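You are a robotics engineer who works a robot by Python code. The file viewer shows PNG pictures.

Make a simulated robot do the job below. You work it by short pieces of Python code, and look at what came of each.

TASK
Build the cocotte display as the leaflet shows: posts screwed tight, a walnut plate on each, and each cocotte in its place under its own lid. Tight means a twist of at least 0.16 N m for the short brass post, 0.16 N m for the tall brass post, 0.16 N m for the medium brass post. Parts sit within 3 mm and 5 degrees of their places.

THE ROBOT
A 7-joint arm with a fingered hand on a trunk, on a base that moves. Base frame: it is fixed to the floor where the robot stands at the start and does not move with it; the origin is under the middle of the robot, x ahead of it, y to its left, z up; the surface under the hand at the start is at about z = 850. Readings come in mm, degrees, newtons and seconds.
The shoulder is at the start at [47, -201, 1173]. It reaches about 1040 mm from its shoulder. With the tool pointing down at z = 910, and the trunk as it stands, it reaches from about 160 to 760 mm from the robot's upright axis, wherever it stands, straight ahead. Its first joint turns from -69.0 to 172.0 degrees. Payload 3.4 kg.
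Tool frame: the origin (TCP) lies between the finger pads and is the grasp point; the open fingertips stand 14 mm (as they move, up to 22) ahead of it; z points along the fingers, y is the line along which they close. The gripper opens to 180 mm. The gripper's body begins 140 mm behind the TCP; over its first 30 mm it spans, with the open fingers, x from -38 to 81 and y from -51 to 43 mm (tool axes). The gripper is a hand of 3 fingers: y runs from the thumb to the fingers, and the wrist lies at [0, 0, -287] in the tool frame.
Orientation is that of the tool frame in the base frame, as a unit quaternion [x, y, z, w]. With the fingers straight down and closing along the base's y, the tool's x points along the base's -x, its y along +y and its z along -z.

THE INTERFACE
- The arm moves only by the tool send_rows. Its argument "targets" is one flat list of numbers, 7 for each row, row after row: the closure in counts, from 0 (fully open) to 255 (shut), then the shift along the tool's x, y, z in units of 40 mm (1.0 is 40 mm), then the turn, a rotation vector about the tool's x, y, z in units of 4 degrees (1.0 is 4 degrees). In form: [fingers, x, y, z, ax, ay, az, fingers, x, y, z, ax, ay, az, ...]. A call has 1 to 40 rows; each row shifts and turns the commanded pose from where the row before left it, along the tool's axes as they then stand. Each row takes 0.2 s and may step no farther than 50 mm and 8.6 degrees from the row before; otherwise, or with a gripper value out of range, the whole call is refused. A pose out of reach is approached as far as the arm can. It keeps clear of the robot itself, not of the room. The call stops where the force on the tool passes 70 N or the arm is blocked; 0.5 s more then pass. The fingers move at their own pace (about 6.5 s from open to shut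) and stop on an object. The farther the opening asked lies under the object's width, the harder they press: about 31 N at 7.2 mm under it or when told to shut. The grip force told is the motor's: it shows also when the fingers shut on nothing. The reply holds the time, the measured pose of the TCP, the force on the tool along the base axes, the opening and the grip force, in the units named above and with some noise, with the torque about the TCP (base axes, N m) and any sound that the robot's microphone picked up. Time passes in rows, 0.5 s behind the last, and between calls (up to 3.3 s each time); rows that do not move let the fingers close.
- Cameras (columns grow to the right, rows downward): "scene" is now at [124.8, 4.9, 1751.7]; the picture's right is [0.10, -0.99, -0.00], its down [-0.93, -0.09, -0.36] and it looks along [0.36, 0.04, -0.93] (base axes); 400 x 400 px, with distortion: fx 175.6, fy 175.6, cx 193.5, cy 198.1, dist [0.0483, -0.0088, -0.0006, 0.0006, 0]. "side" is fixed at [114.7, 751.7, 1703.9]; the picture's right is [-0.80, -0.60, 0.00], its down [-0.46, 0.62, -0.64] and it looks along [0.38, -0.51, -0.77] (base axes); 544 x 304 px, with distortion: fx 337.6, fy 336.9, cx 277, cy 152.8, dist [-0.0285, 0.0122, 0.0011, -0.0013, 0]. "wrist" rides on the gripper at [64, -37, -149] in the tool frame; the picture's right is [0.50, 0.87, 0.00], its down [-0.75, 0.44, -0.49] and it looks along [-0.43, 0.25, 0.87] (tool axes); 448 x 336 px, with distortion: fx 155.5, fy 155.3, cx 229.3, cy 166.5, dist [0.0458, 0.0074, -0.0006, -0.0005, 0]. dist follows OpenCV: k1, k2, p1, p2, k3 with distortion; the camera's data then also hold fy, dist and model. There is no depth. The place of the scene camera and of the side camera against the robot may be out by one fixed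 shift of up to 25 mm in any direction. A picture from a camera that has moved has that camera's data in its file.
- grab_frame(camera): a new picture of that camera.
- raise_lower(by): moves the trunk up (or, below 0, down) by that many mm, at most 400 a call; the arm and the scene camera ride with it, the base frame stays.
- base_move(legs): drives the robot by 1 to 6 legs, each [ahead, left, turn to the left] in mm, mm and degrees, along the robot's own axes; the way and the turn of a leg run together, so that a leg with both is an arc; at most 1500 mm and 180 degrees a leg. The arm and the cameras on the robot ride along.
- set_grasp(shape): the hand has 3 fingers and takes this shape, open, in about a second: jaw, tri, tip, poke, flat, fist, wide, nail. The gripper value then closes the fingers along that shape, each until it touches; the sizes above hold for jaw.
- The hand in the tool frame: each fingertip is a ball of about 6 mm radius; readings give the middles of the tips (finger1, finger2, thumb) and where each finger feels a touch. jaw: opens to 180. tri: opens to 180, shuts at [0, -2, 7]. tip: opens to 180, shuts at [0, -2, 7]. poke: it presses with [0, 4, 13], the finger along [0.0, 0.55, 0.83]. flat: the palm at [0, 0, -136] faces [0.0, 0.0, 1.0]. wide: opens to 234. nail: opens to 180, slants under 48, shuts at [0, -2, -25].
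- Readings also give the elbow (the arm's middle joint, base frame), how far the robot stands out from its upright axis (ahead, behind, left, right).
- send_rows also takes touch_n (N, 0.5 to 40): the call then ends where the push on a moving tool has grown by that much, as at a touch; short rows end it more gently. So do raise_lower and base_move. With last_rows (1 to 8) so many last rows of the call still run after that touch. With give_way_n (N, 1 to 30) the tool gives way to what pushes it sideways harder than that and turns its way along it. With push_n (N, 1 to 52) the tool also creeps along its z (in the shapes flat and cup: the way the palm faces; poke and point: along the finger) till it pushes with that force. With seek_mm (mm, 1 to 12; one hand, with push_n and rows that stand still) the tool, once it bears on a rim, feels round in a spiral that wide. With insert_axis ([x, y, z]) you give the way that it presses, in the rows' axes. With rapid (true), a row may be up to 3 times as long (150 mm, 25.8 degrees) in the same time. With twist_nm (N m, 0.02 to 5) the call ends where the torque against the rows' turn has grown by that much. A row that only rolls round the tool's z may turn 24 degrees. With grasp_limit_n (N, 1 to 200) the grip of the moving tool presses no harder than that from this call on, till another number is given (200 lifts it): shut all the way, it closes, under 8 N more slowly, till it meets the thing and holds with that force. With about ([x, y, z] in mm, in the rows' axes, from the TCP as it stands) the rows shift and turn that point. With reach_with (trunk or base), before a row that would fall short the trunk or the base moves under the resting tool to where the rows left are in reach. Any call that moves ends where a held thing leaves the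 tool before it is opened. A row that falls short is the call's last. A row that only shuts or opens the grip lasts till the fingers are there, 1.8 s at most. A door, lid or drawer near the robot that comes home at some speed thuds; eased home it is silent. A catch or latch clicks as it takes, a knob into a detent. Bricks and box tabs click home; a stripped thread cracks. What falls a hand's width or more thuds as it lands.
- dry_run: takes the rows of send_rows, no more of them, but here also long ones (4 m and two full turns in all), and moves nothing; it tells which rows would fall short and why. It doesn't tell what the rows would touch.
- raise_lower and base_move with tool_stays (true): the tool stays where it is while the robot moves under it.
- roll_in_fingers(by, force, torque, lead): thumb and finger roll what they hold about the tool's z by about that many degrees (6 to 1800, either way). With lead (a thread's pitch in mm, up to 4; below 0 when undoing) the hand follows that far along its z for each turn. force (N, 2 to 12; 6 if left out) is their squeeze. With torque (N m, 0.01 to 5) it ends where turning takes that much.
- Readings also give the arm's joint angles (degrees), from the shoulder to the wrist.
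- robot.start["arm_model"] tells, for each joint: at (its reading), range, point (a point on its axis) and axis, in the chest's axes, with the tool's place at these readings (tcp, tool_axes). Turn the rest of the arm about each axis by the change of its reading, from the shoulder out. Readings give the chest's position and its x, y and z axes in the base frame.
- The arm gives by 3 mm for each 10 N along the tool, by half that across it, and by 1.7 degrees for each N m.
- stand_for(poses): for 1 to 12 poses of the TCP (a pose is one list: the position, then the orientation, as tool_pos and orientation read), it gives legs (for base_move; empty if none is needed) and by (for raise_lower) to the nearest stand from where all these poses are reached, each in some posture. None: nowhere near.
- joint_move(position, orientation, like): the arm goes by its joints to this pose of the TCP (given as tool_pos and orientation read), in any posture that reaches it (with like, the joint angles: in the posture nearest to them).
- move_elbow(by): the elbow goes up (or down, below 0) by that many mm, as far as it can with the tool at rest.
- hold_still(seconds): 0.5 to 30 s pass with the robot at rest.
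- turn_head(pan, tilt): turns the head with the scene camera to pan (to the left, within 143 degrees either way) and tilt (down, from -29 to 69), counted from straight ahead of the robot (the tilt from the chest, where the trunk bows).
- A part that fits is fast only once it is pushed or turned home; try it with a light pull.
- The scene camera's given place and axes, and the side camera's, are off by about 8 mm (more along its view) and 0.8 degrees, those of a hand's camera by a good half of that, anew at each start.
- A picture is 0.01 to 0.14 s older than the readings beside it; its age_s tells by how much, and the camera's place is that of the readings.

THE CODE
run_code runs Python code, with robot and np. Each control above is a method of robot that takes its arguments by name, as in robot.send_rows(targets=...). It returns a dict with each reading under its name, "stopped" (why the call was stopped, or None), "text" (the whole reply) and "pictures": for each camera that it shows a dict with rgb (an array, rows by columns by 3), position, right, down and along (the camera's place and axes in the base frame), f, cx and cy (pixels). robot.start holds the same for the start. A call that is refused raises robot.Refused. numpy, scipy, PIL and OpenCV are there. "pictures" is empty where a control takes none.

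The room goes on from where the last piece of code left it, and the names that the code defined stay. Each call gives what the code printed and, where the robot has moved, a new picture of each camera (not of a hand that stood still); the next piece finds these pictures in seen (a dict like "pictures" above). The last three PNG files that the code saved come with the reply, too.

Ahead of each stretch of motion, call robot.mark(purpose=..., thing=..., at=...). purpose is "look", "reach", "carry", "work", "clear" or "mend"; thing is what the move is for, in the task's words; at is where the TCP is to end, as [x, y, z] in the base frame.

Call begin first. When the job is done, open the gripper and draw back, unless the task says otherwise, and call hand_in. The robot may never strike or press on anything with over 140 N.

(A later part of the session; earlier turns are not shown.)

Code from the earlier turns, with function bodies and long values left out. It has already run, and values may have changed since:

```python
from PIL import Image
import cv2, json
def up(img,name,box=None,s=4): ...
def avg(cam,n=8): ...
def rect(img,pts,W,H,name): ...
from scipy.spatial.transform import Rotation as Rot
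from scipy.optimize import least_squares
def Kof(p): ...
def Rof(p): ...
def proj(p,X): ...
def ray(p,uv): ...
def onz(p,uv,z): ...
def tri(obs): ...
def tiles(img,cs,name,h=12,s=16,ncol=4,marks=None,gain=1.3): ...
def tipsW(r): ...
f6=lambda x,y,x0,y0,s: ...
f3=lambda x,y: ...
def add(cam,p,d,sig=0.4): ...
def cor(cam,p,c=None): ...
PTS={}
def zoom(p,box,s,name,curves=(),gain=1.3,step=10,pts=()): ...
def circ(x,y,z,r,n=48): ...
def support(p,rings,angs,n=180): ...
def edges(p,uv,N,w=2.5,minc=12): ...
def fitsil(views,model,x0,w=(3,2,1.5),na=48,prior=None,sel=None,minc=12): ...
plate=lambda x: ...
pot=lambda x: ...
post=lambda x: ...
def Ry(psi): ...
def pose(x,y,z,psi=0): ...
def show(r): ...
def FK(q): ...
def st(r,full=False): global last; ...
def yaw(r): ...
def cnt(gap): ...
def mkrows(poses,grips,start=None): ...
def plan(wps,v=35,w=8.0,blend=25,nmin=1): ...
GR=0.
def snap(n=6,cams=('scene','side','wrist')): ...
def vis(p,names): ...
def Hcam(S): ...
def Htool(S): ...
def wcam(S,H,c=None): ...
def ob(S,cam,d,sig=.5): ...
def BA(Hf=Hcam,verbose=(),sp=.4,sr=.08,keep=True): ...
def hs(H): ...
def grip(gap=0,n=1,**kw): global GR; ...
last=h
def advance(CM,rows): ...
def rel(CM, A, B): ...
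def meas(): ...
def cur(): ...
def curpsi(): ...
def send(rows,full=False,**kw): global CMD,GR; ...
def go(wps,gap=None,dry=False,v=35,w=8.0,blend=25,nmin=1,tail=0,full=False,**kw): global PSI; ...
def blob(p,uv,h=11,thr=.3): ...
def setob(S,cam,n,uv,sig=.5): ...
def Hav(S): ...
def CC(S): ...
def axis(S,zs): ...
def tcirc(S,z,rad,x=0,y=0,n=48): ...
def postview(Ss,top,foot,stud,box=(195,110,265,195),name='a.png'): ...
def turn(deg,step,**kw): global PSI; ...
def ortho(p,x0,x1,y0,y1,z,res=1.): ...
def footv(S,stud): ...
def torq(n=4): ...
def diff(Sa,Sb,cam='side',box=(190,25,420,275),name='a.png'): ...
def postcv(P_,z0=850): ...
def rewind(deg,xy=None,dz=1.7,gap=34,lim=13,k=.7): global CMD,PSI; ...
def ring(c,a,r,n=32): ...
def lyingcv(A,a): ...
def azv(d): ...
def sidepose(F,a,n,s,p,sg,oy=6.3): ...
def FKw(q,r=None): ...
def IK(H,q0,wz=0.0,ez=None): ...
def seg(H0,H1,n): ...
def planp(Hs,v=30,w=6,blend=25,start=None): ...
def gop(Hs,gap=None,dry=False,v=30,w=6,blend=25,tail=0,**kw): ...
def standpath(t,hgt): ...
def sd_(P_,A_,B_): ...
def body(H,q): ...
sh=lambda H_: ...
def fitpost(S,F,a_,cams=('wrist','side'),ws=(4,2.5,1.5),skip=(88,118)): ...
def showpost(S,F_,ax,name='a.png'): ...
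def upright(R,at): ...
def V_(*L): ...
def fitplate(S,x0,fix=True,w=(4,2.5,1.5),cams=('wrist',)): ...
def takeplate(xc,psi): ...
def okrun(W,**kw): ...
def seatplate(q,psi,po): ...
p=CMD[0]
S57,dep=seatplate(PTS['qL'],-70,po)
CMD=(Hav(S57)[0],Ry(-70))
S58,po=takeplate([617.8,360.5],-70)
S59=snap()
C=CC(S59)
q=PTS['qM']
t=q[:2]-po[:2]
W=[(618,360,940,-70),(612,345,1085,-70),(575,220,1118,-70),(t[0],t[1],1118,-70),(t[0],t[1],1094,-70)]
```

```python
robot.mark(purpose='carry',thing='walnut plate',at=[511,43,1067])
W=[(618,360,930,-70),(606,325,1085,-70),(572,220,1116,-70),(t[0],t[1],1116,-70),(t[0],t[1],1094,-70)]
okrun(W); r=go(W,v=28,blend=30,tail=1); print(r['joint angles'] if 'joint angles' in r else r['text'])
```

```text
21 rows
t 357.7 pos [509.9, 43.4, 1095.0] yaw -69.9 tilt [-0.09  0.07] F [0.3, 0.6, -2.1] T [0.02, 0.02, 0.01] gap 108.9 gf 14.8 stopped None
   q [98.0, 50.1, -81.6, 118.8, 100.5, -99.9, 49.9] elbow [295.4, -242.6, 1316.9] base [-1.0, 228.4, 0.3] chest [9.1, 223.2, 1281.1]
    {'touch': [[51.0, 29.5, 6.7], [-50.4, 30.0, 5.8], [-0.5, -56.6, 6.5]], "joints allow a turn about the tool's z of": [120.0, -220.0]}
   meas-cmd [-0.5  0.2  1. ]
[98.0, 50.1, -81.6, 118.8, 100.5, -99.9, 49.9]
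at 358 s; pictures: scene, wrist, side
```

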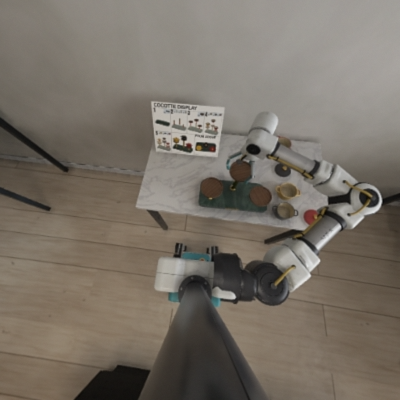

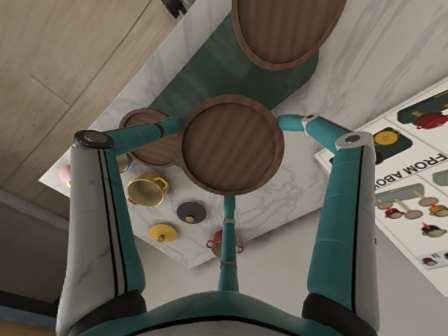

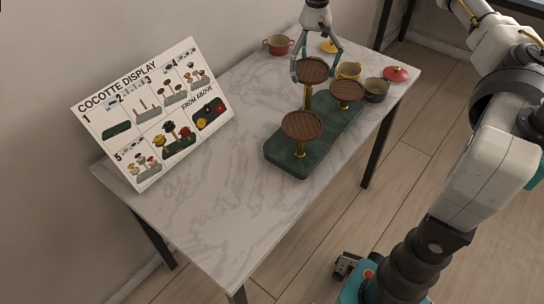

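```python
S60=snap()
S61,dep=seatplate(PTS['qM'],-70,po)
```

```text
(array([ 509.8,   43.9, 1094.9]), array([-0.09,  0.08]), -69.9) [-0.59  0.75  0.87]
plate [ 511.29   43.97 1093.29   58.73   10.5 ] [0.15 0.12 0.3  0.13 0.3 ] 0.09498249287376549 [52]
hub [ 511.24   44.01 1060.29] d [ 0.61 -0.83]
17 rows
t 361.4 pos [512.1, 42.7, 1067.5] yaw -69.9 tilt [-0.03  0.16] F [1.0, -0.3, -0.3] T [0.03, -0.08, 0.01] gap 108.6 gf 15.5 stopped stopped in row 16: the force on the tool changed by as much as was asked; the commanded pose now lies on the row's line, as far along as the tool got
   q [95.2, 50.6, -82.7, 119.7, 97.4, -97.9, 49.7] elbow [294.8, -246.5, 1302.4] base [-1.1, 228.4, 0.3] chest [8.7, 223.6, 1281.0]
    {'touch': [[51.1, 30.0, 7.3], [-51.0, 30.6, 6.2], [0.1, -56.9, 6.9]], "joints allow a turn about the tool's z of": [120.0, -220.0], 'stopped in row 16': "the force on the tool changed by as much as was asked; the commanded pose now lies on the row's line, as far along as the tool got"}
plate [ 513.23   43.17 1065.58   58.81   10.49] [0.16 0.14 0.3  0.14 0.3 ] 0.1048703972538811 [48]
(array([ 511.2,   43.1, 1067.2]), array([-0.02,  0.12]), -69.9) depth on the pin 16.57084740949722
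at 361 s; pictures: scene, wrist, side, a.png
```

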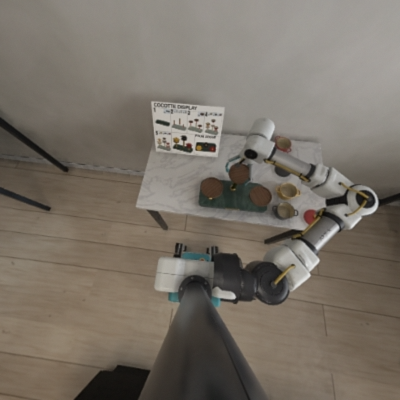

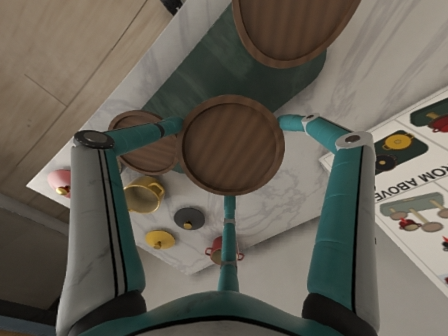

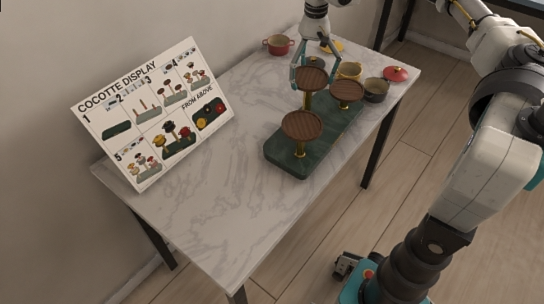

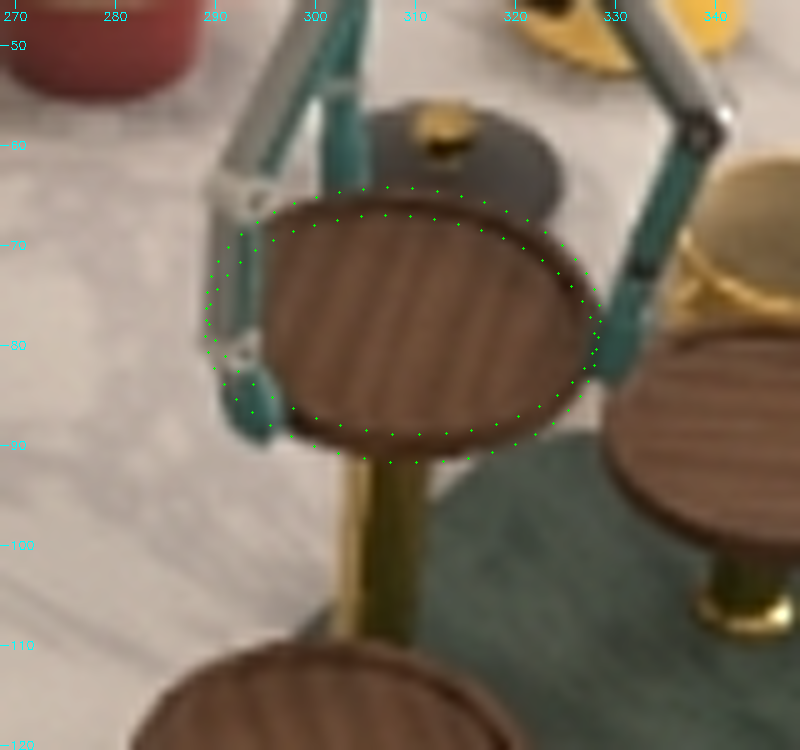

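```python
CMD=(Hav(S61)[0],Ry(-70))
def crop(S,cam,X,h=85,size=480,curves=(),gain=1.5):
    p=CC(S)[cam]; X=np.array(X,float); u,v=proj(p,X)[0]; d=((X-p['position'])@Rof(p))[2]
    hh=int(max(12,h*p['f']/d)); u=int(round(u)); v=int(round(v))
    pad=cv2.copyMakeBorder(p['rgb'],300,300,300,300,cv2.BORDER_CONSTANT)
    t=pad[v+300-hh:v+300+hh,u+300-hh:u+300+hh]
    if t.shape[:2]!=(2*hh,2*hh): return np.zeros((size,size,3),np.uint8)
    s=size/(2*hh); t=cv2.resize(np.clip(t*gain,0,255).astype(np.uint8),(size,size),interpolation=cv2.INTER_CUBIC)
    for c in curves:
        for a in (proj(p,c)-[u-hh,v-hh]+.5)*s:
            if abs(a).max()<1e4: cv2.circle(t,(int(a[0]),int(a[1])),1,(0,255,0),-1)
    return t
def sheet(T,name,ncol=3):
    T=list(T)
    while len(T)%ncol: T.append(np.zeros_like(T[0]))
    Image.fromarray(np.vstack([np.hstack(T[i:i+ncol]) for i in range(0,len(T),ncol)])).save(name)
SS={i:globals()['S%d'%i] for i in range(62) if 'S%d'%i in globals()}
for n,X in dict(Y=(516,-267,890),K=(391,-245,890),R=(855,-272,890)).items():
    out=[]
    for i,S in SS.items():
        try:
            p=CC(S)['wrist']; c=(np.array(X)-p['position'])@Rof(p); uv=proj(p,X)[0]
            if c[2]>0 and 0<uv[0]<448 and 0<uv[1]<336 and np.hypot(*c[:2])/c[2]<2: out.append((i,int(c[2]),uv.round().astype(int).tolist()))
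        except Exception as e: pass
    print(n,out)
sheet([crop(SS[i],'wrist',(516,-267,890)) for i in (20,22,25,48,49,52)],'a.png')
sheet([crop(SS[i],'wrist',(391,-245,890)) for i in (20,22,25,48,49,52)],'b.png')
sheet([crop(SS[i],c,X) for i,c in ((60,'side'),(59,'scene')) for X in [(516,-267,890),(391,-245,890),(855,-272,890)]],'c.png')
```

```text
Y [(8, 395, [348, 272]), (10, 392, [349, 275]), (12, 388, [350, 276]), (14, 385, [351, 278]), (20, 161, [393, 19]), (21, 153, [402, 18]), (22, 147, [413, 14]), (23, 286, [213, 241]), (24, 286, [221, 241]), (25, 382, [224, 201]), (40, 289, [448, 84]), (43, 251, [439, 109]), (46, 341, [344, 217]), (47, 337, [344, 221]), (48, 383, [183, 247]), (49, 248, [12, 200]), (51, 352, [214, 211]), (52, 327, [213, 219]), (53, 328, [212, 219]), (54, 578, [90, 304]), (55, 576, [90, 304]), (57, 449, [125, 246]), (60, 449, [147, 189]), (61, 424, [142, 195])]
K [(8, 416, [294, 280]), (10, 413, [294, 282]), (12, 409, [295, 284]), (14, 406, [296, 285]), (20, 223, [344, 146]), (21, 215, [348, 150]), (22, 209, [353, 152]), (23, 245, [149, 207]), (24, 249, [156, 211]), (25, 346, [177, 175]), (26, 380, [441, 188]), (40, 348, [425, 151]), (43, 312, [383, 179]), (44, 302, [388, 183]), (45, 302, [388, 183]), (46, 383, [291, 241]), (47, 377, [290, 244]), (48, 352, [130, 229]), (51, 309, [165, 178]), (52, 284, [160, 185]), (53, 284, [159, 185]), (54, 528, [50, 291]), (55, 526, [50, 291]), (57, 395, [83, 218]), (60, 396, [109, 153]), (61, 370, [100, 158])]
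R [(15, 415, [41, 298]), (16, 442, [76, 306]), (23, 376, [342, 294]), (24, 365, [358, 291]), (25, 458, [330, 244]), (36, 292, [438, 40]), (37, 433, [343, 187]), (38, 429, [345, 186]), (39, 429, [345, 186]), (48, 445, [302, 279]), (49, 343, [211, 267]), (50, 307, [209, 291]), (51, 447, [316, 263]), (52, 423, [322, 273]), (53, 424, [322, 272]), (54, 695, [172, 329]), (55, 693, [172, 329]), (57, 577, [208, 292]), (60, 577, [224, 246]), (61, 552, [224, 253])]
at 361 s; pictures: a.png, b.png, c.png
```

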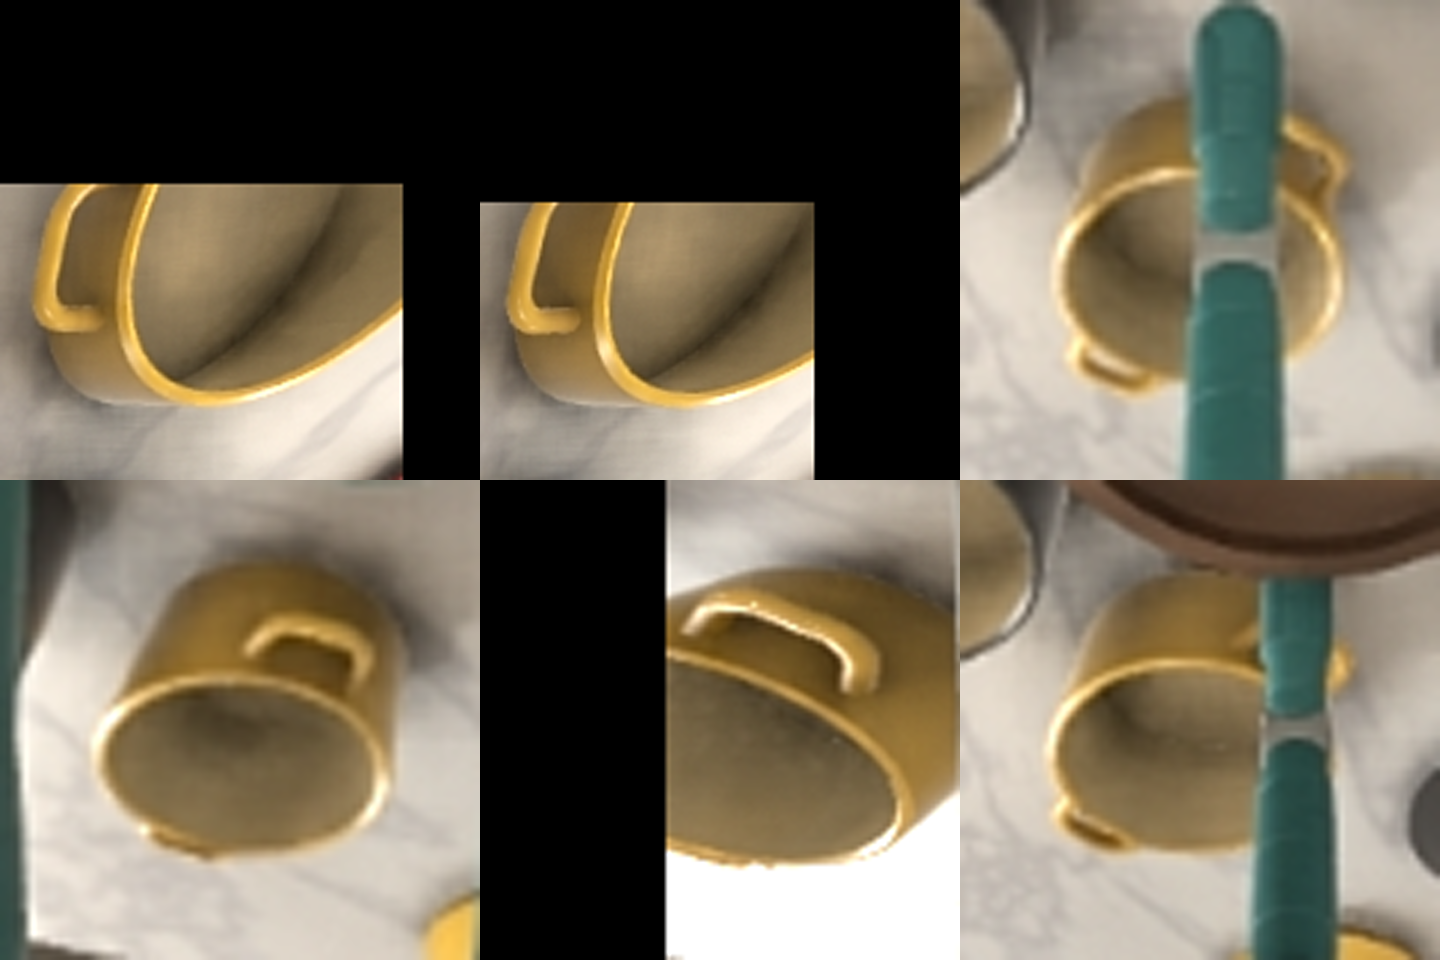

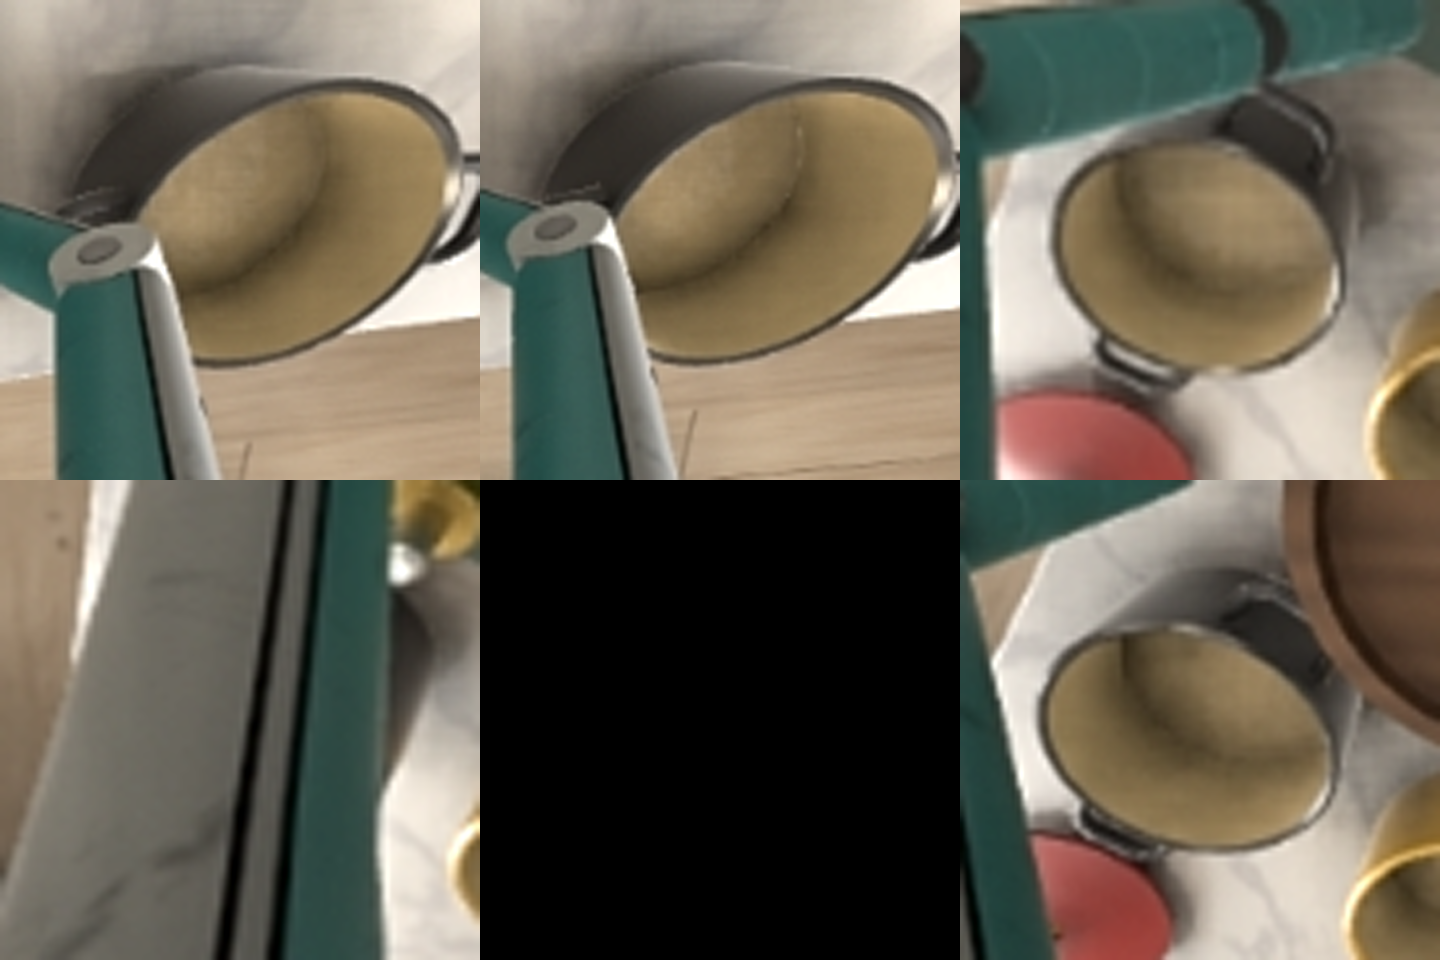

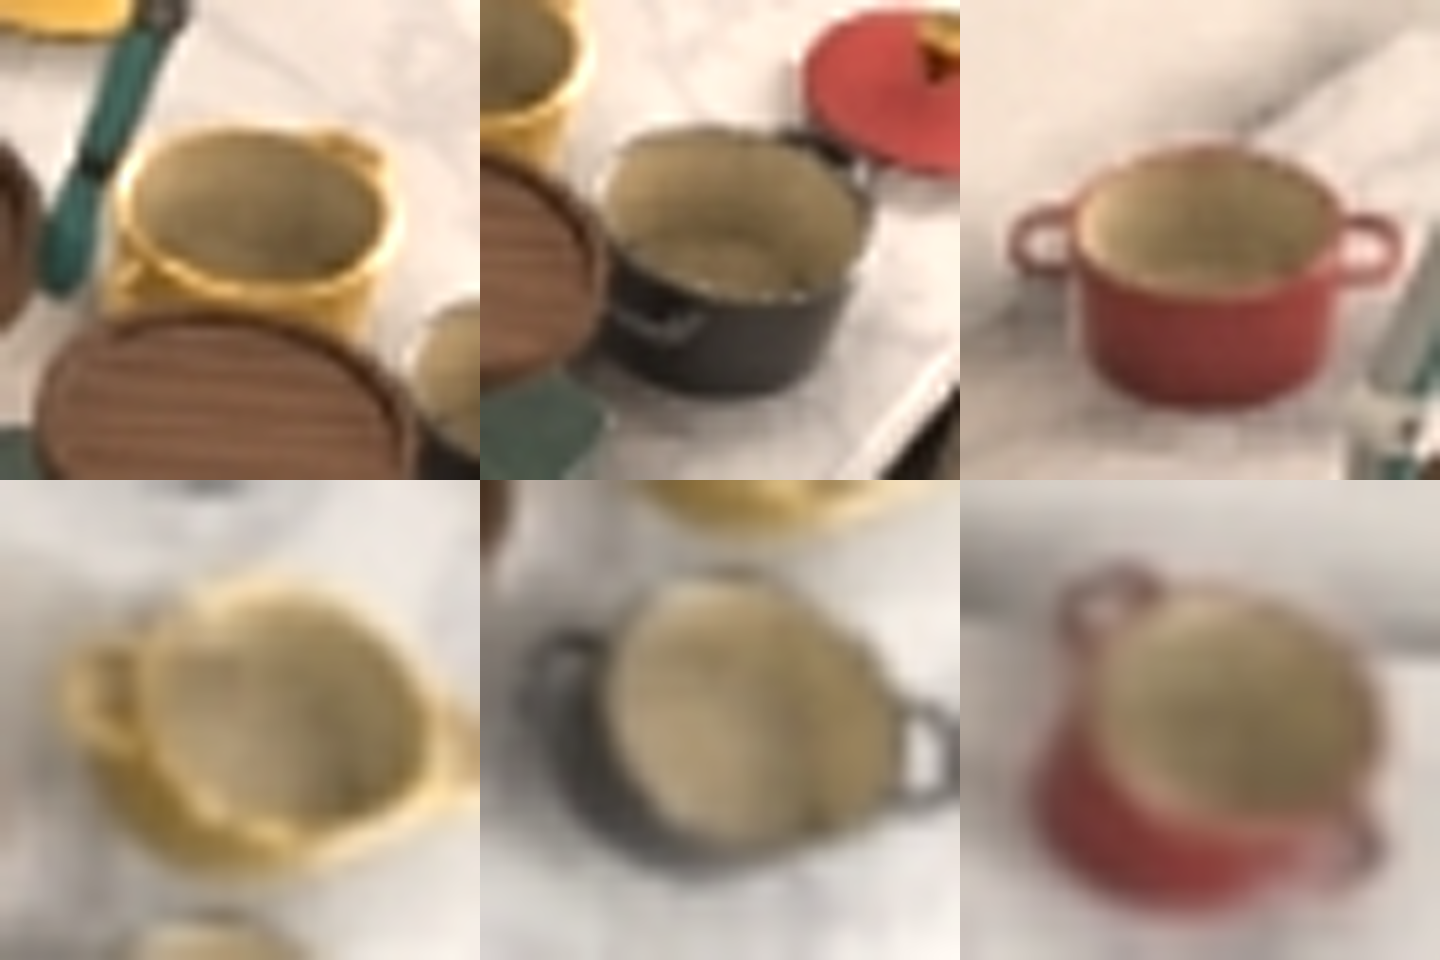

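```python
from scipy.ndimage import map_coordinates, gaussian_filter
# SDF renderer for a cocotte: g = dict of geometry
def sdcap(P,a,b,r):
    ab=b-a; t=np.clip(((P-a)@ab)/(ab@ab),0,1); return np.linalg.norm(P-a-t[:,None]*ab,axis=1)-r
def hpts(g):
    return np.array([[g['r']-5,g['w0'],g['h']-g['d0']],[g['l1'],g['w1'],g['h']-g['d1']],[g['l2'],g['w2'],g['h']-g['d1']],[g['l2'],0,g['h']-g['d1']]])
def hcurve(x,y,z0,az,g,n=5):
    h=hpts(g); L=np.vstack([np.linspace(h[i],h[i+1],n) for i in range(3)]); out=[]
    for sx in (1,-1):
        for sy in (1,-1): out.append(L*[sx,sy,1])
    return Rot.from_euler('z',az,degrees=True).apply(np.vstack(out))+[x,y,z0]
G=dict(r=48,rb=44,h=55,w0=18,w1=18,w2=12,l1=58,l2=66,d0=10,d1=10,rh=3,t=3)
def pcur(x,y,z0,az,g=None):
    g=g or G
    return [circ(x,y,z0+g['h'],g['r']),circ(x,y,z0,g['rb']),hcurve(x,y,z0,az,g)]
sheet([crop(SS[i],'wrist',(516,-267,890),curves=pcur(516,-267,850,90)) for i in (20,23,25,48,49,61)],'a.png')
sheet([crop(SS[i],'wrist',(391,-245,890),curves=pcur(391,-245,850,90)) for i in (20,23,25,43,51,52)],'b.png')
sheet([crop(SS[i],'wrist',(855,-272,890),curves=pcur(855,-272,850,40)) for i in (15,16,36,48,49,50)],'c.png')
```

```text
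at 361 s; pictures: a.png, b.png, c.png
```

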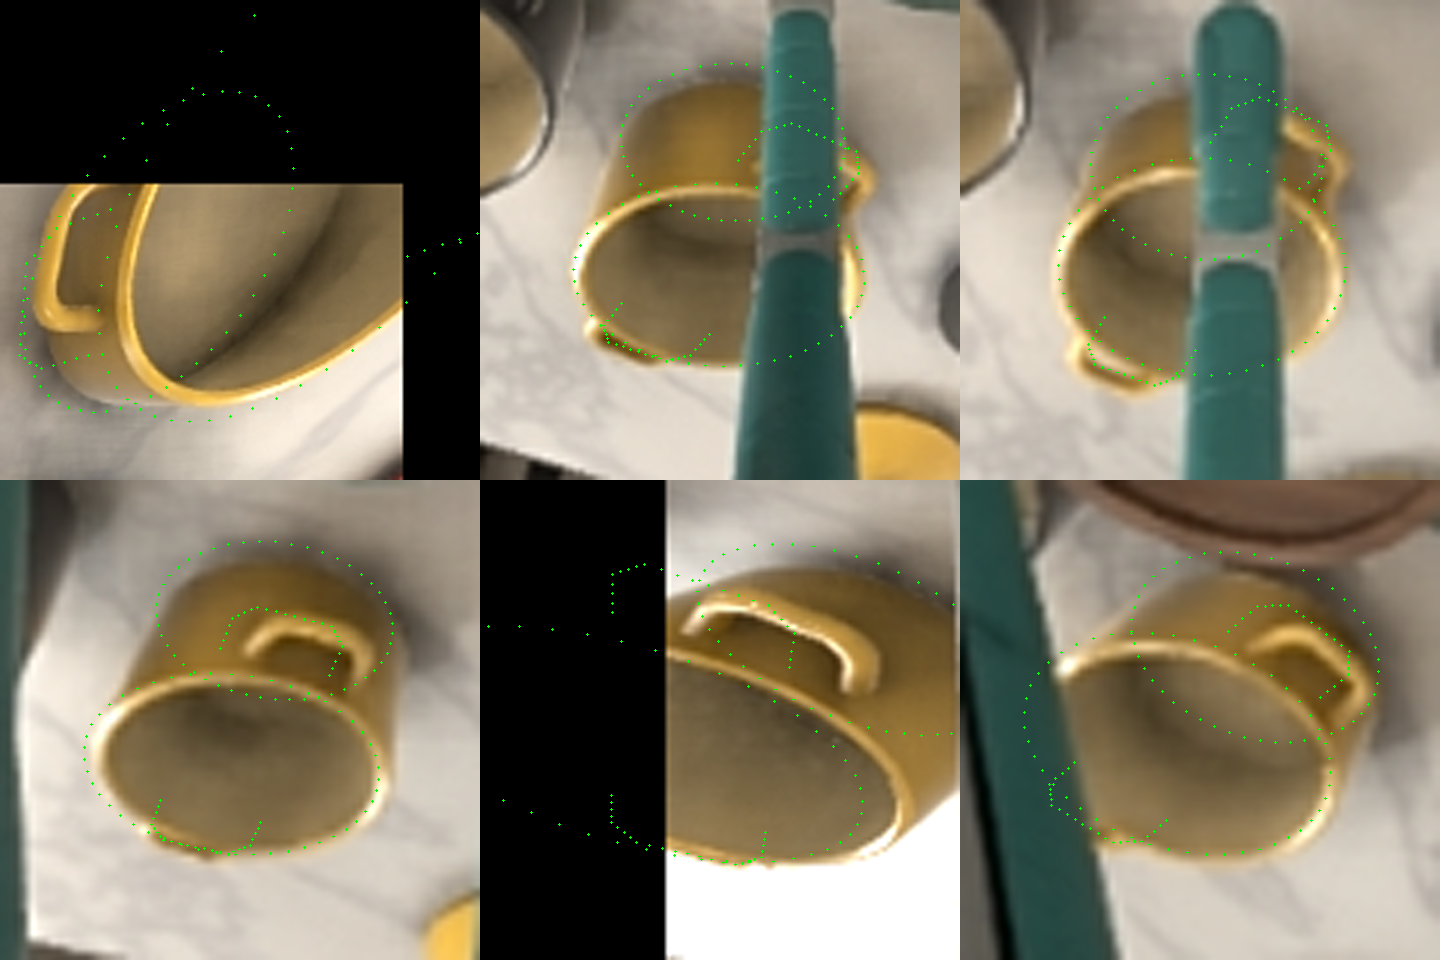

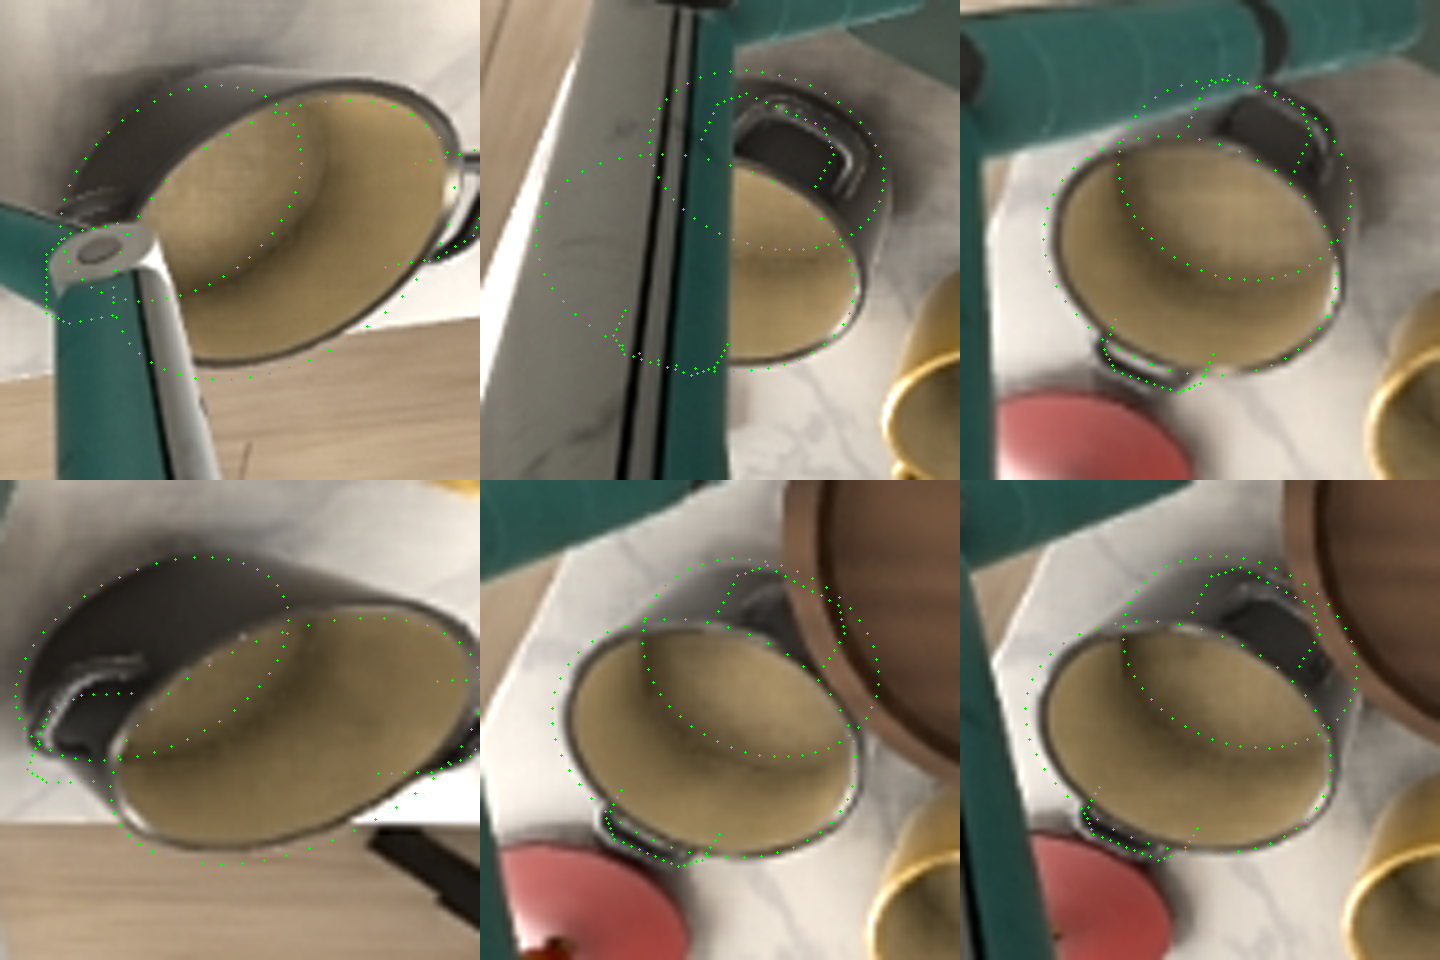

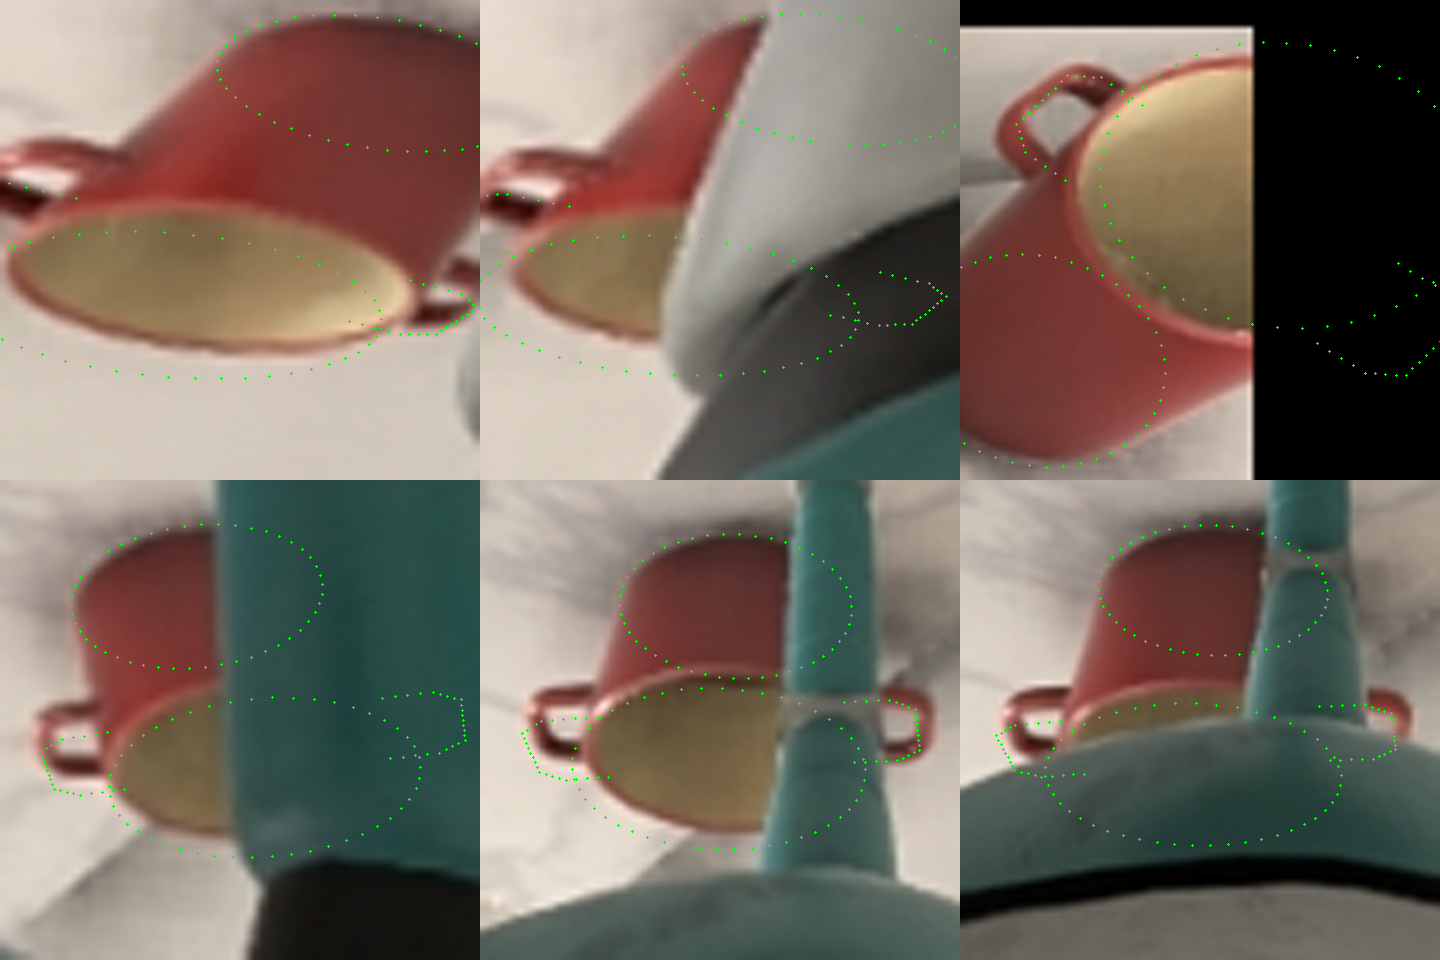

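```python
def uncrop(S,cam,X,pts,h=85,size=480):
    p=CC(S)[cam]; X=np.array(X,float); u,v=proj(p,X)[0]; d=((X-p['position'])@Rof(p))[2]
    hh=int(max(12,h*p['f']/d)); u=int(round(u)); v=int(round(v)); s=size/(2*hh)
    return p,(np.array(pts,float)%size)/s-.5+[u-hh,v-hh]
X0=dict(Y=(516,-267,890),K=(391,-245,890),R=(855,-272,890))
PK=[('Y',20,[(150,190),(128,250),(125,300),(140,360),(175,392),(220,398),(300,375),(360,338),(400,305)],[(95,187),(68,205),(55,250),(45,295),(55,318),(95,320)]),
('Y',23,[(583,270),(600,230),(650,198),(720,189),(755,192),(600,320),(660,353),(730,361),(853,290)],[]),
('Y',25,[(1061,270),(1075,220),(1120,185),(1180,174),(1290,205),(1335,270),(1320,325),(1085,330),(1170,376)],[(1290,128),(1335,155),(1335,180),(1075,350),(1100,375),(1135,386)]),
('Y',48,[(101,755),(130,705),(200,680),(270,680),(340,710),(380,770),(360,820),(290,852),(200,850),(130,812)],[(250,650),(270,632),(300,626),(340,636),(365,655),(355,680)]),
('Y',49,[(670,655),(760,682),(850,735),(898,800),(885,845),(820,864),(750,862),(680,848)],[(690,628),(710,603),(750,601),(820,625),(860,655),(858,690)]),
('Y',61,[(1065,665),(1130,645),(1200,655),(1290,710),(1328,780),(1300,835),(1220,857),(1150,845)],[(1250,648),(1295,632),(1335,655),(1360,690),(1340,722)]),
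('K',20,[(140,205),(200,140),(280,97),(350,84),(420,105),(453,160),(440,245),(380,310),(300,350),(220,363)],[]),
('K',25,[(1057,240),(1080,180),(1140,145),(1200,140),(1280,175),(1335,250),(1330,320),(1280,362),(1220,372),(1130,345),(1075,295)],[(1100,345),(1115,368),(1160,386),(1185,378),(1270,92),(1320,120),(1328,160)]),
('K',43,[(113,770),(140,700),(220,645),(320,608),(420,608),(470,650),(450,750),(360,815),(220,848),(140,825)],[(38,738),(60,695),(100,670),(145,665)]),
('K',51,[(568,715),(600,655),(680,625),(760,640),(830,700),(862,770),(830,830),(750,855),(660,835),(590,785)],[(600,815),(620,842),(670,860)]),
('K',52,[(1043,715),(1075,655),(1150,625),(1230,640),(1300,690),(1335,760),(1305,825),(1230,850),(1140,830),(1065,780)],[(1080,815),(1100,840),(1145,855)]),
('K',23,[(740,163),(810,200),(860,270),(840,330),(770,360)],[(740,120),(780,100),(830,120),(855,155),(845,195)]),
('R',15,[(8,265),(60,222),(180,205),(300,225),(400,275),(410,305),(370,337),(280,347),(150,332),(50,302)],[(0,160),(60,150),(125,160),(0,195),(50,208),(420,315),(470,310)]),
('R',36,[(1250,62),(1180,75),(1110,115),(1075,180),(1100,255),(1170,315),(1245,338)],[(1125,95),(1080,73),(1040,92),(1008,128),(1020,160),(1045,180)]),
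('R',48,[(108,765),(140,715),(210,690),(140,808),(220,833)],[(100,715),(55,715),(42,740),(55,765),(100,770)]),
('R',49,[(590,745),(620,700),(700,670),(775,675),(620,795),(700,827),(770,827)],[(595,697),(545,695),(535,715),(548,742),(585,745),(880,692),(920,695),(927,725),(915,752),(885,755)]),
('R',50,[],[(1070,698),(1020,698),(1010,720),(1025,745),(1060,748),(1370,697),(1400,703),(1405,728)])]
OB=[]
for n,i,a,b in PK:
    p=CC(SS[i])['wrist']
    OB.append((n,p,uncrop(SS[i],'wrist',X0[n],a)[1] if a else None,uncrop(SS[i],'wrist',X0[n],b)[1] if b else None))
def dpoly(pts,polys):
    A=np.vstack([q[:-1] for q in polys]);B=np.vstack([q[1:] for q in polys]); ab=B-A
    t=np.clip(((pts[:,None]-A)*ab).sum(2)/((ab*ab).sum(1)+1e-12),0,1); D=pts[:,None]-A-t[...,None]*ab; d=np.linalg.norm(D,axis=2); j=d.argmin(1); k=np.arange(len(pts))
    return d[k,j]*np.sign(ab[j,0]*D[k,j,1]-ab[j,1]*D[k,j,0])
keys=['r','h','w0','w1','w2','l1','l2','d0','d1']
x0=np.r_[518,-270,80,394,-246,84,852,-274,40,[G[k] for k in keys],np.zeros(2*len(OB))]
def res(x):
    g=dict(G); g.update(zip(keys,x[9:18])); r=[]
    for j,(n,p,a,b) in enumerate(OB):
        c=x[3*'YKR'.index(n):][:3]; sh=x[18+2*j:20+2*j]
        if a is not None:
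            q=proj(p,circ(c[0],c[1],850+g['h'],g['r']-1.5,72))+sh; r.append(dpoly(a,[np.vstack([q,q[:1]])])/.4)
        if b is not None:
            q=proj(p,hcurve(c[0],c[1],850,c[2],g,2))+sh; r.append(dpoly(b,q.reshape(4,-1,2))/.5)
    r.append(x[18:]/.7); r.append((x[9:18]-x0[9:18])/6)
    return np.concatenate(r)
s=least_squares(res,x0,loss='soft_l1'); x=s.x; print(x[:9].reshape(3,3),dict(zip(keys,x[9:18].round(1))),np.sqrt(np.mean(s.fun**2)),x[18:].round(1))
G.update(zip(keys,x[9:18])); POT={n:x[3*i:3*i+3].copy() for i,n in enumerate('YKR')}
for n,ii,f in (('Y',(20,23,25,48,49,61),'a.png'),('K',(20,23,25,43,51,52),'b.png'),('R',(15,16,36,48,49,50),'c.png')):
    c=POT[n]; sheet([crop(SS[i],'wrist',X0[n],curves=pcur(c[0],c[1],850,c[2])) for i in ii],f)
```

```text
[[ 520.04 -277.88   83.05]
 [ 393.52 -250.05   83.7 ]
 [ 859.37 -273.42   33.6 ]] {'r': np.float64(49.3), 'h': np.float64(47.8), 'w0': np.float64(19.1), 'w1': np.float64(19.2), 'w2': np.float64(14.0), 'l1': np.float64(52.8), 'l2': np.float64(66.9), 'd0': np.float64(9.1), 'd1': np.float64(9.1)} 1.145762113507816 [ 0.3 -0.1  0.3 -0.1 -0.3 -0.3 -0.1  0.3  0.5 -0.1 -0.1  0.   0.1  0.6 -0.1 -0.3  0.2  0.7  0.   0.2 -0.2  0.2 -0.  -0.3  1.  -0.5  1.1 -0.1 -0.3  0.   0.2
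 -0.3 -0.1 -0. ]
at 361 s; pictures: a.png, b.png, c.png
```

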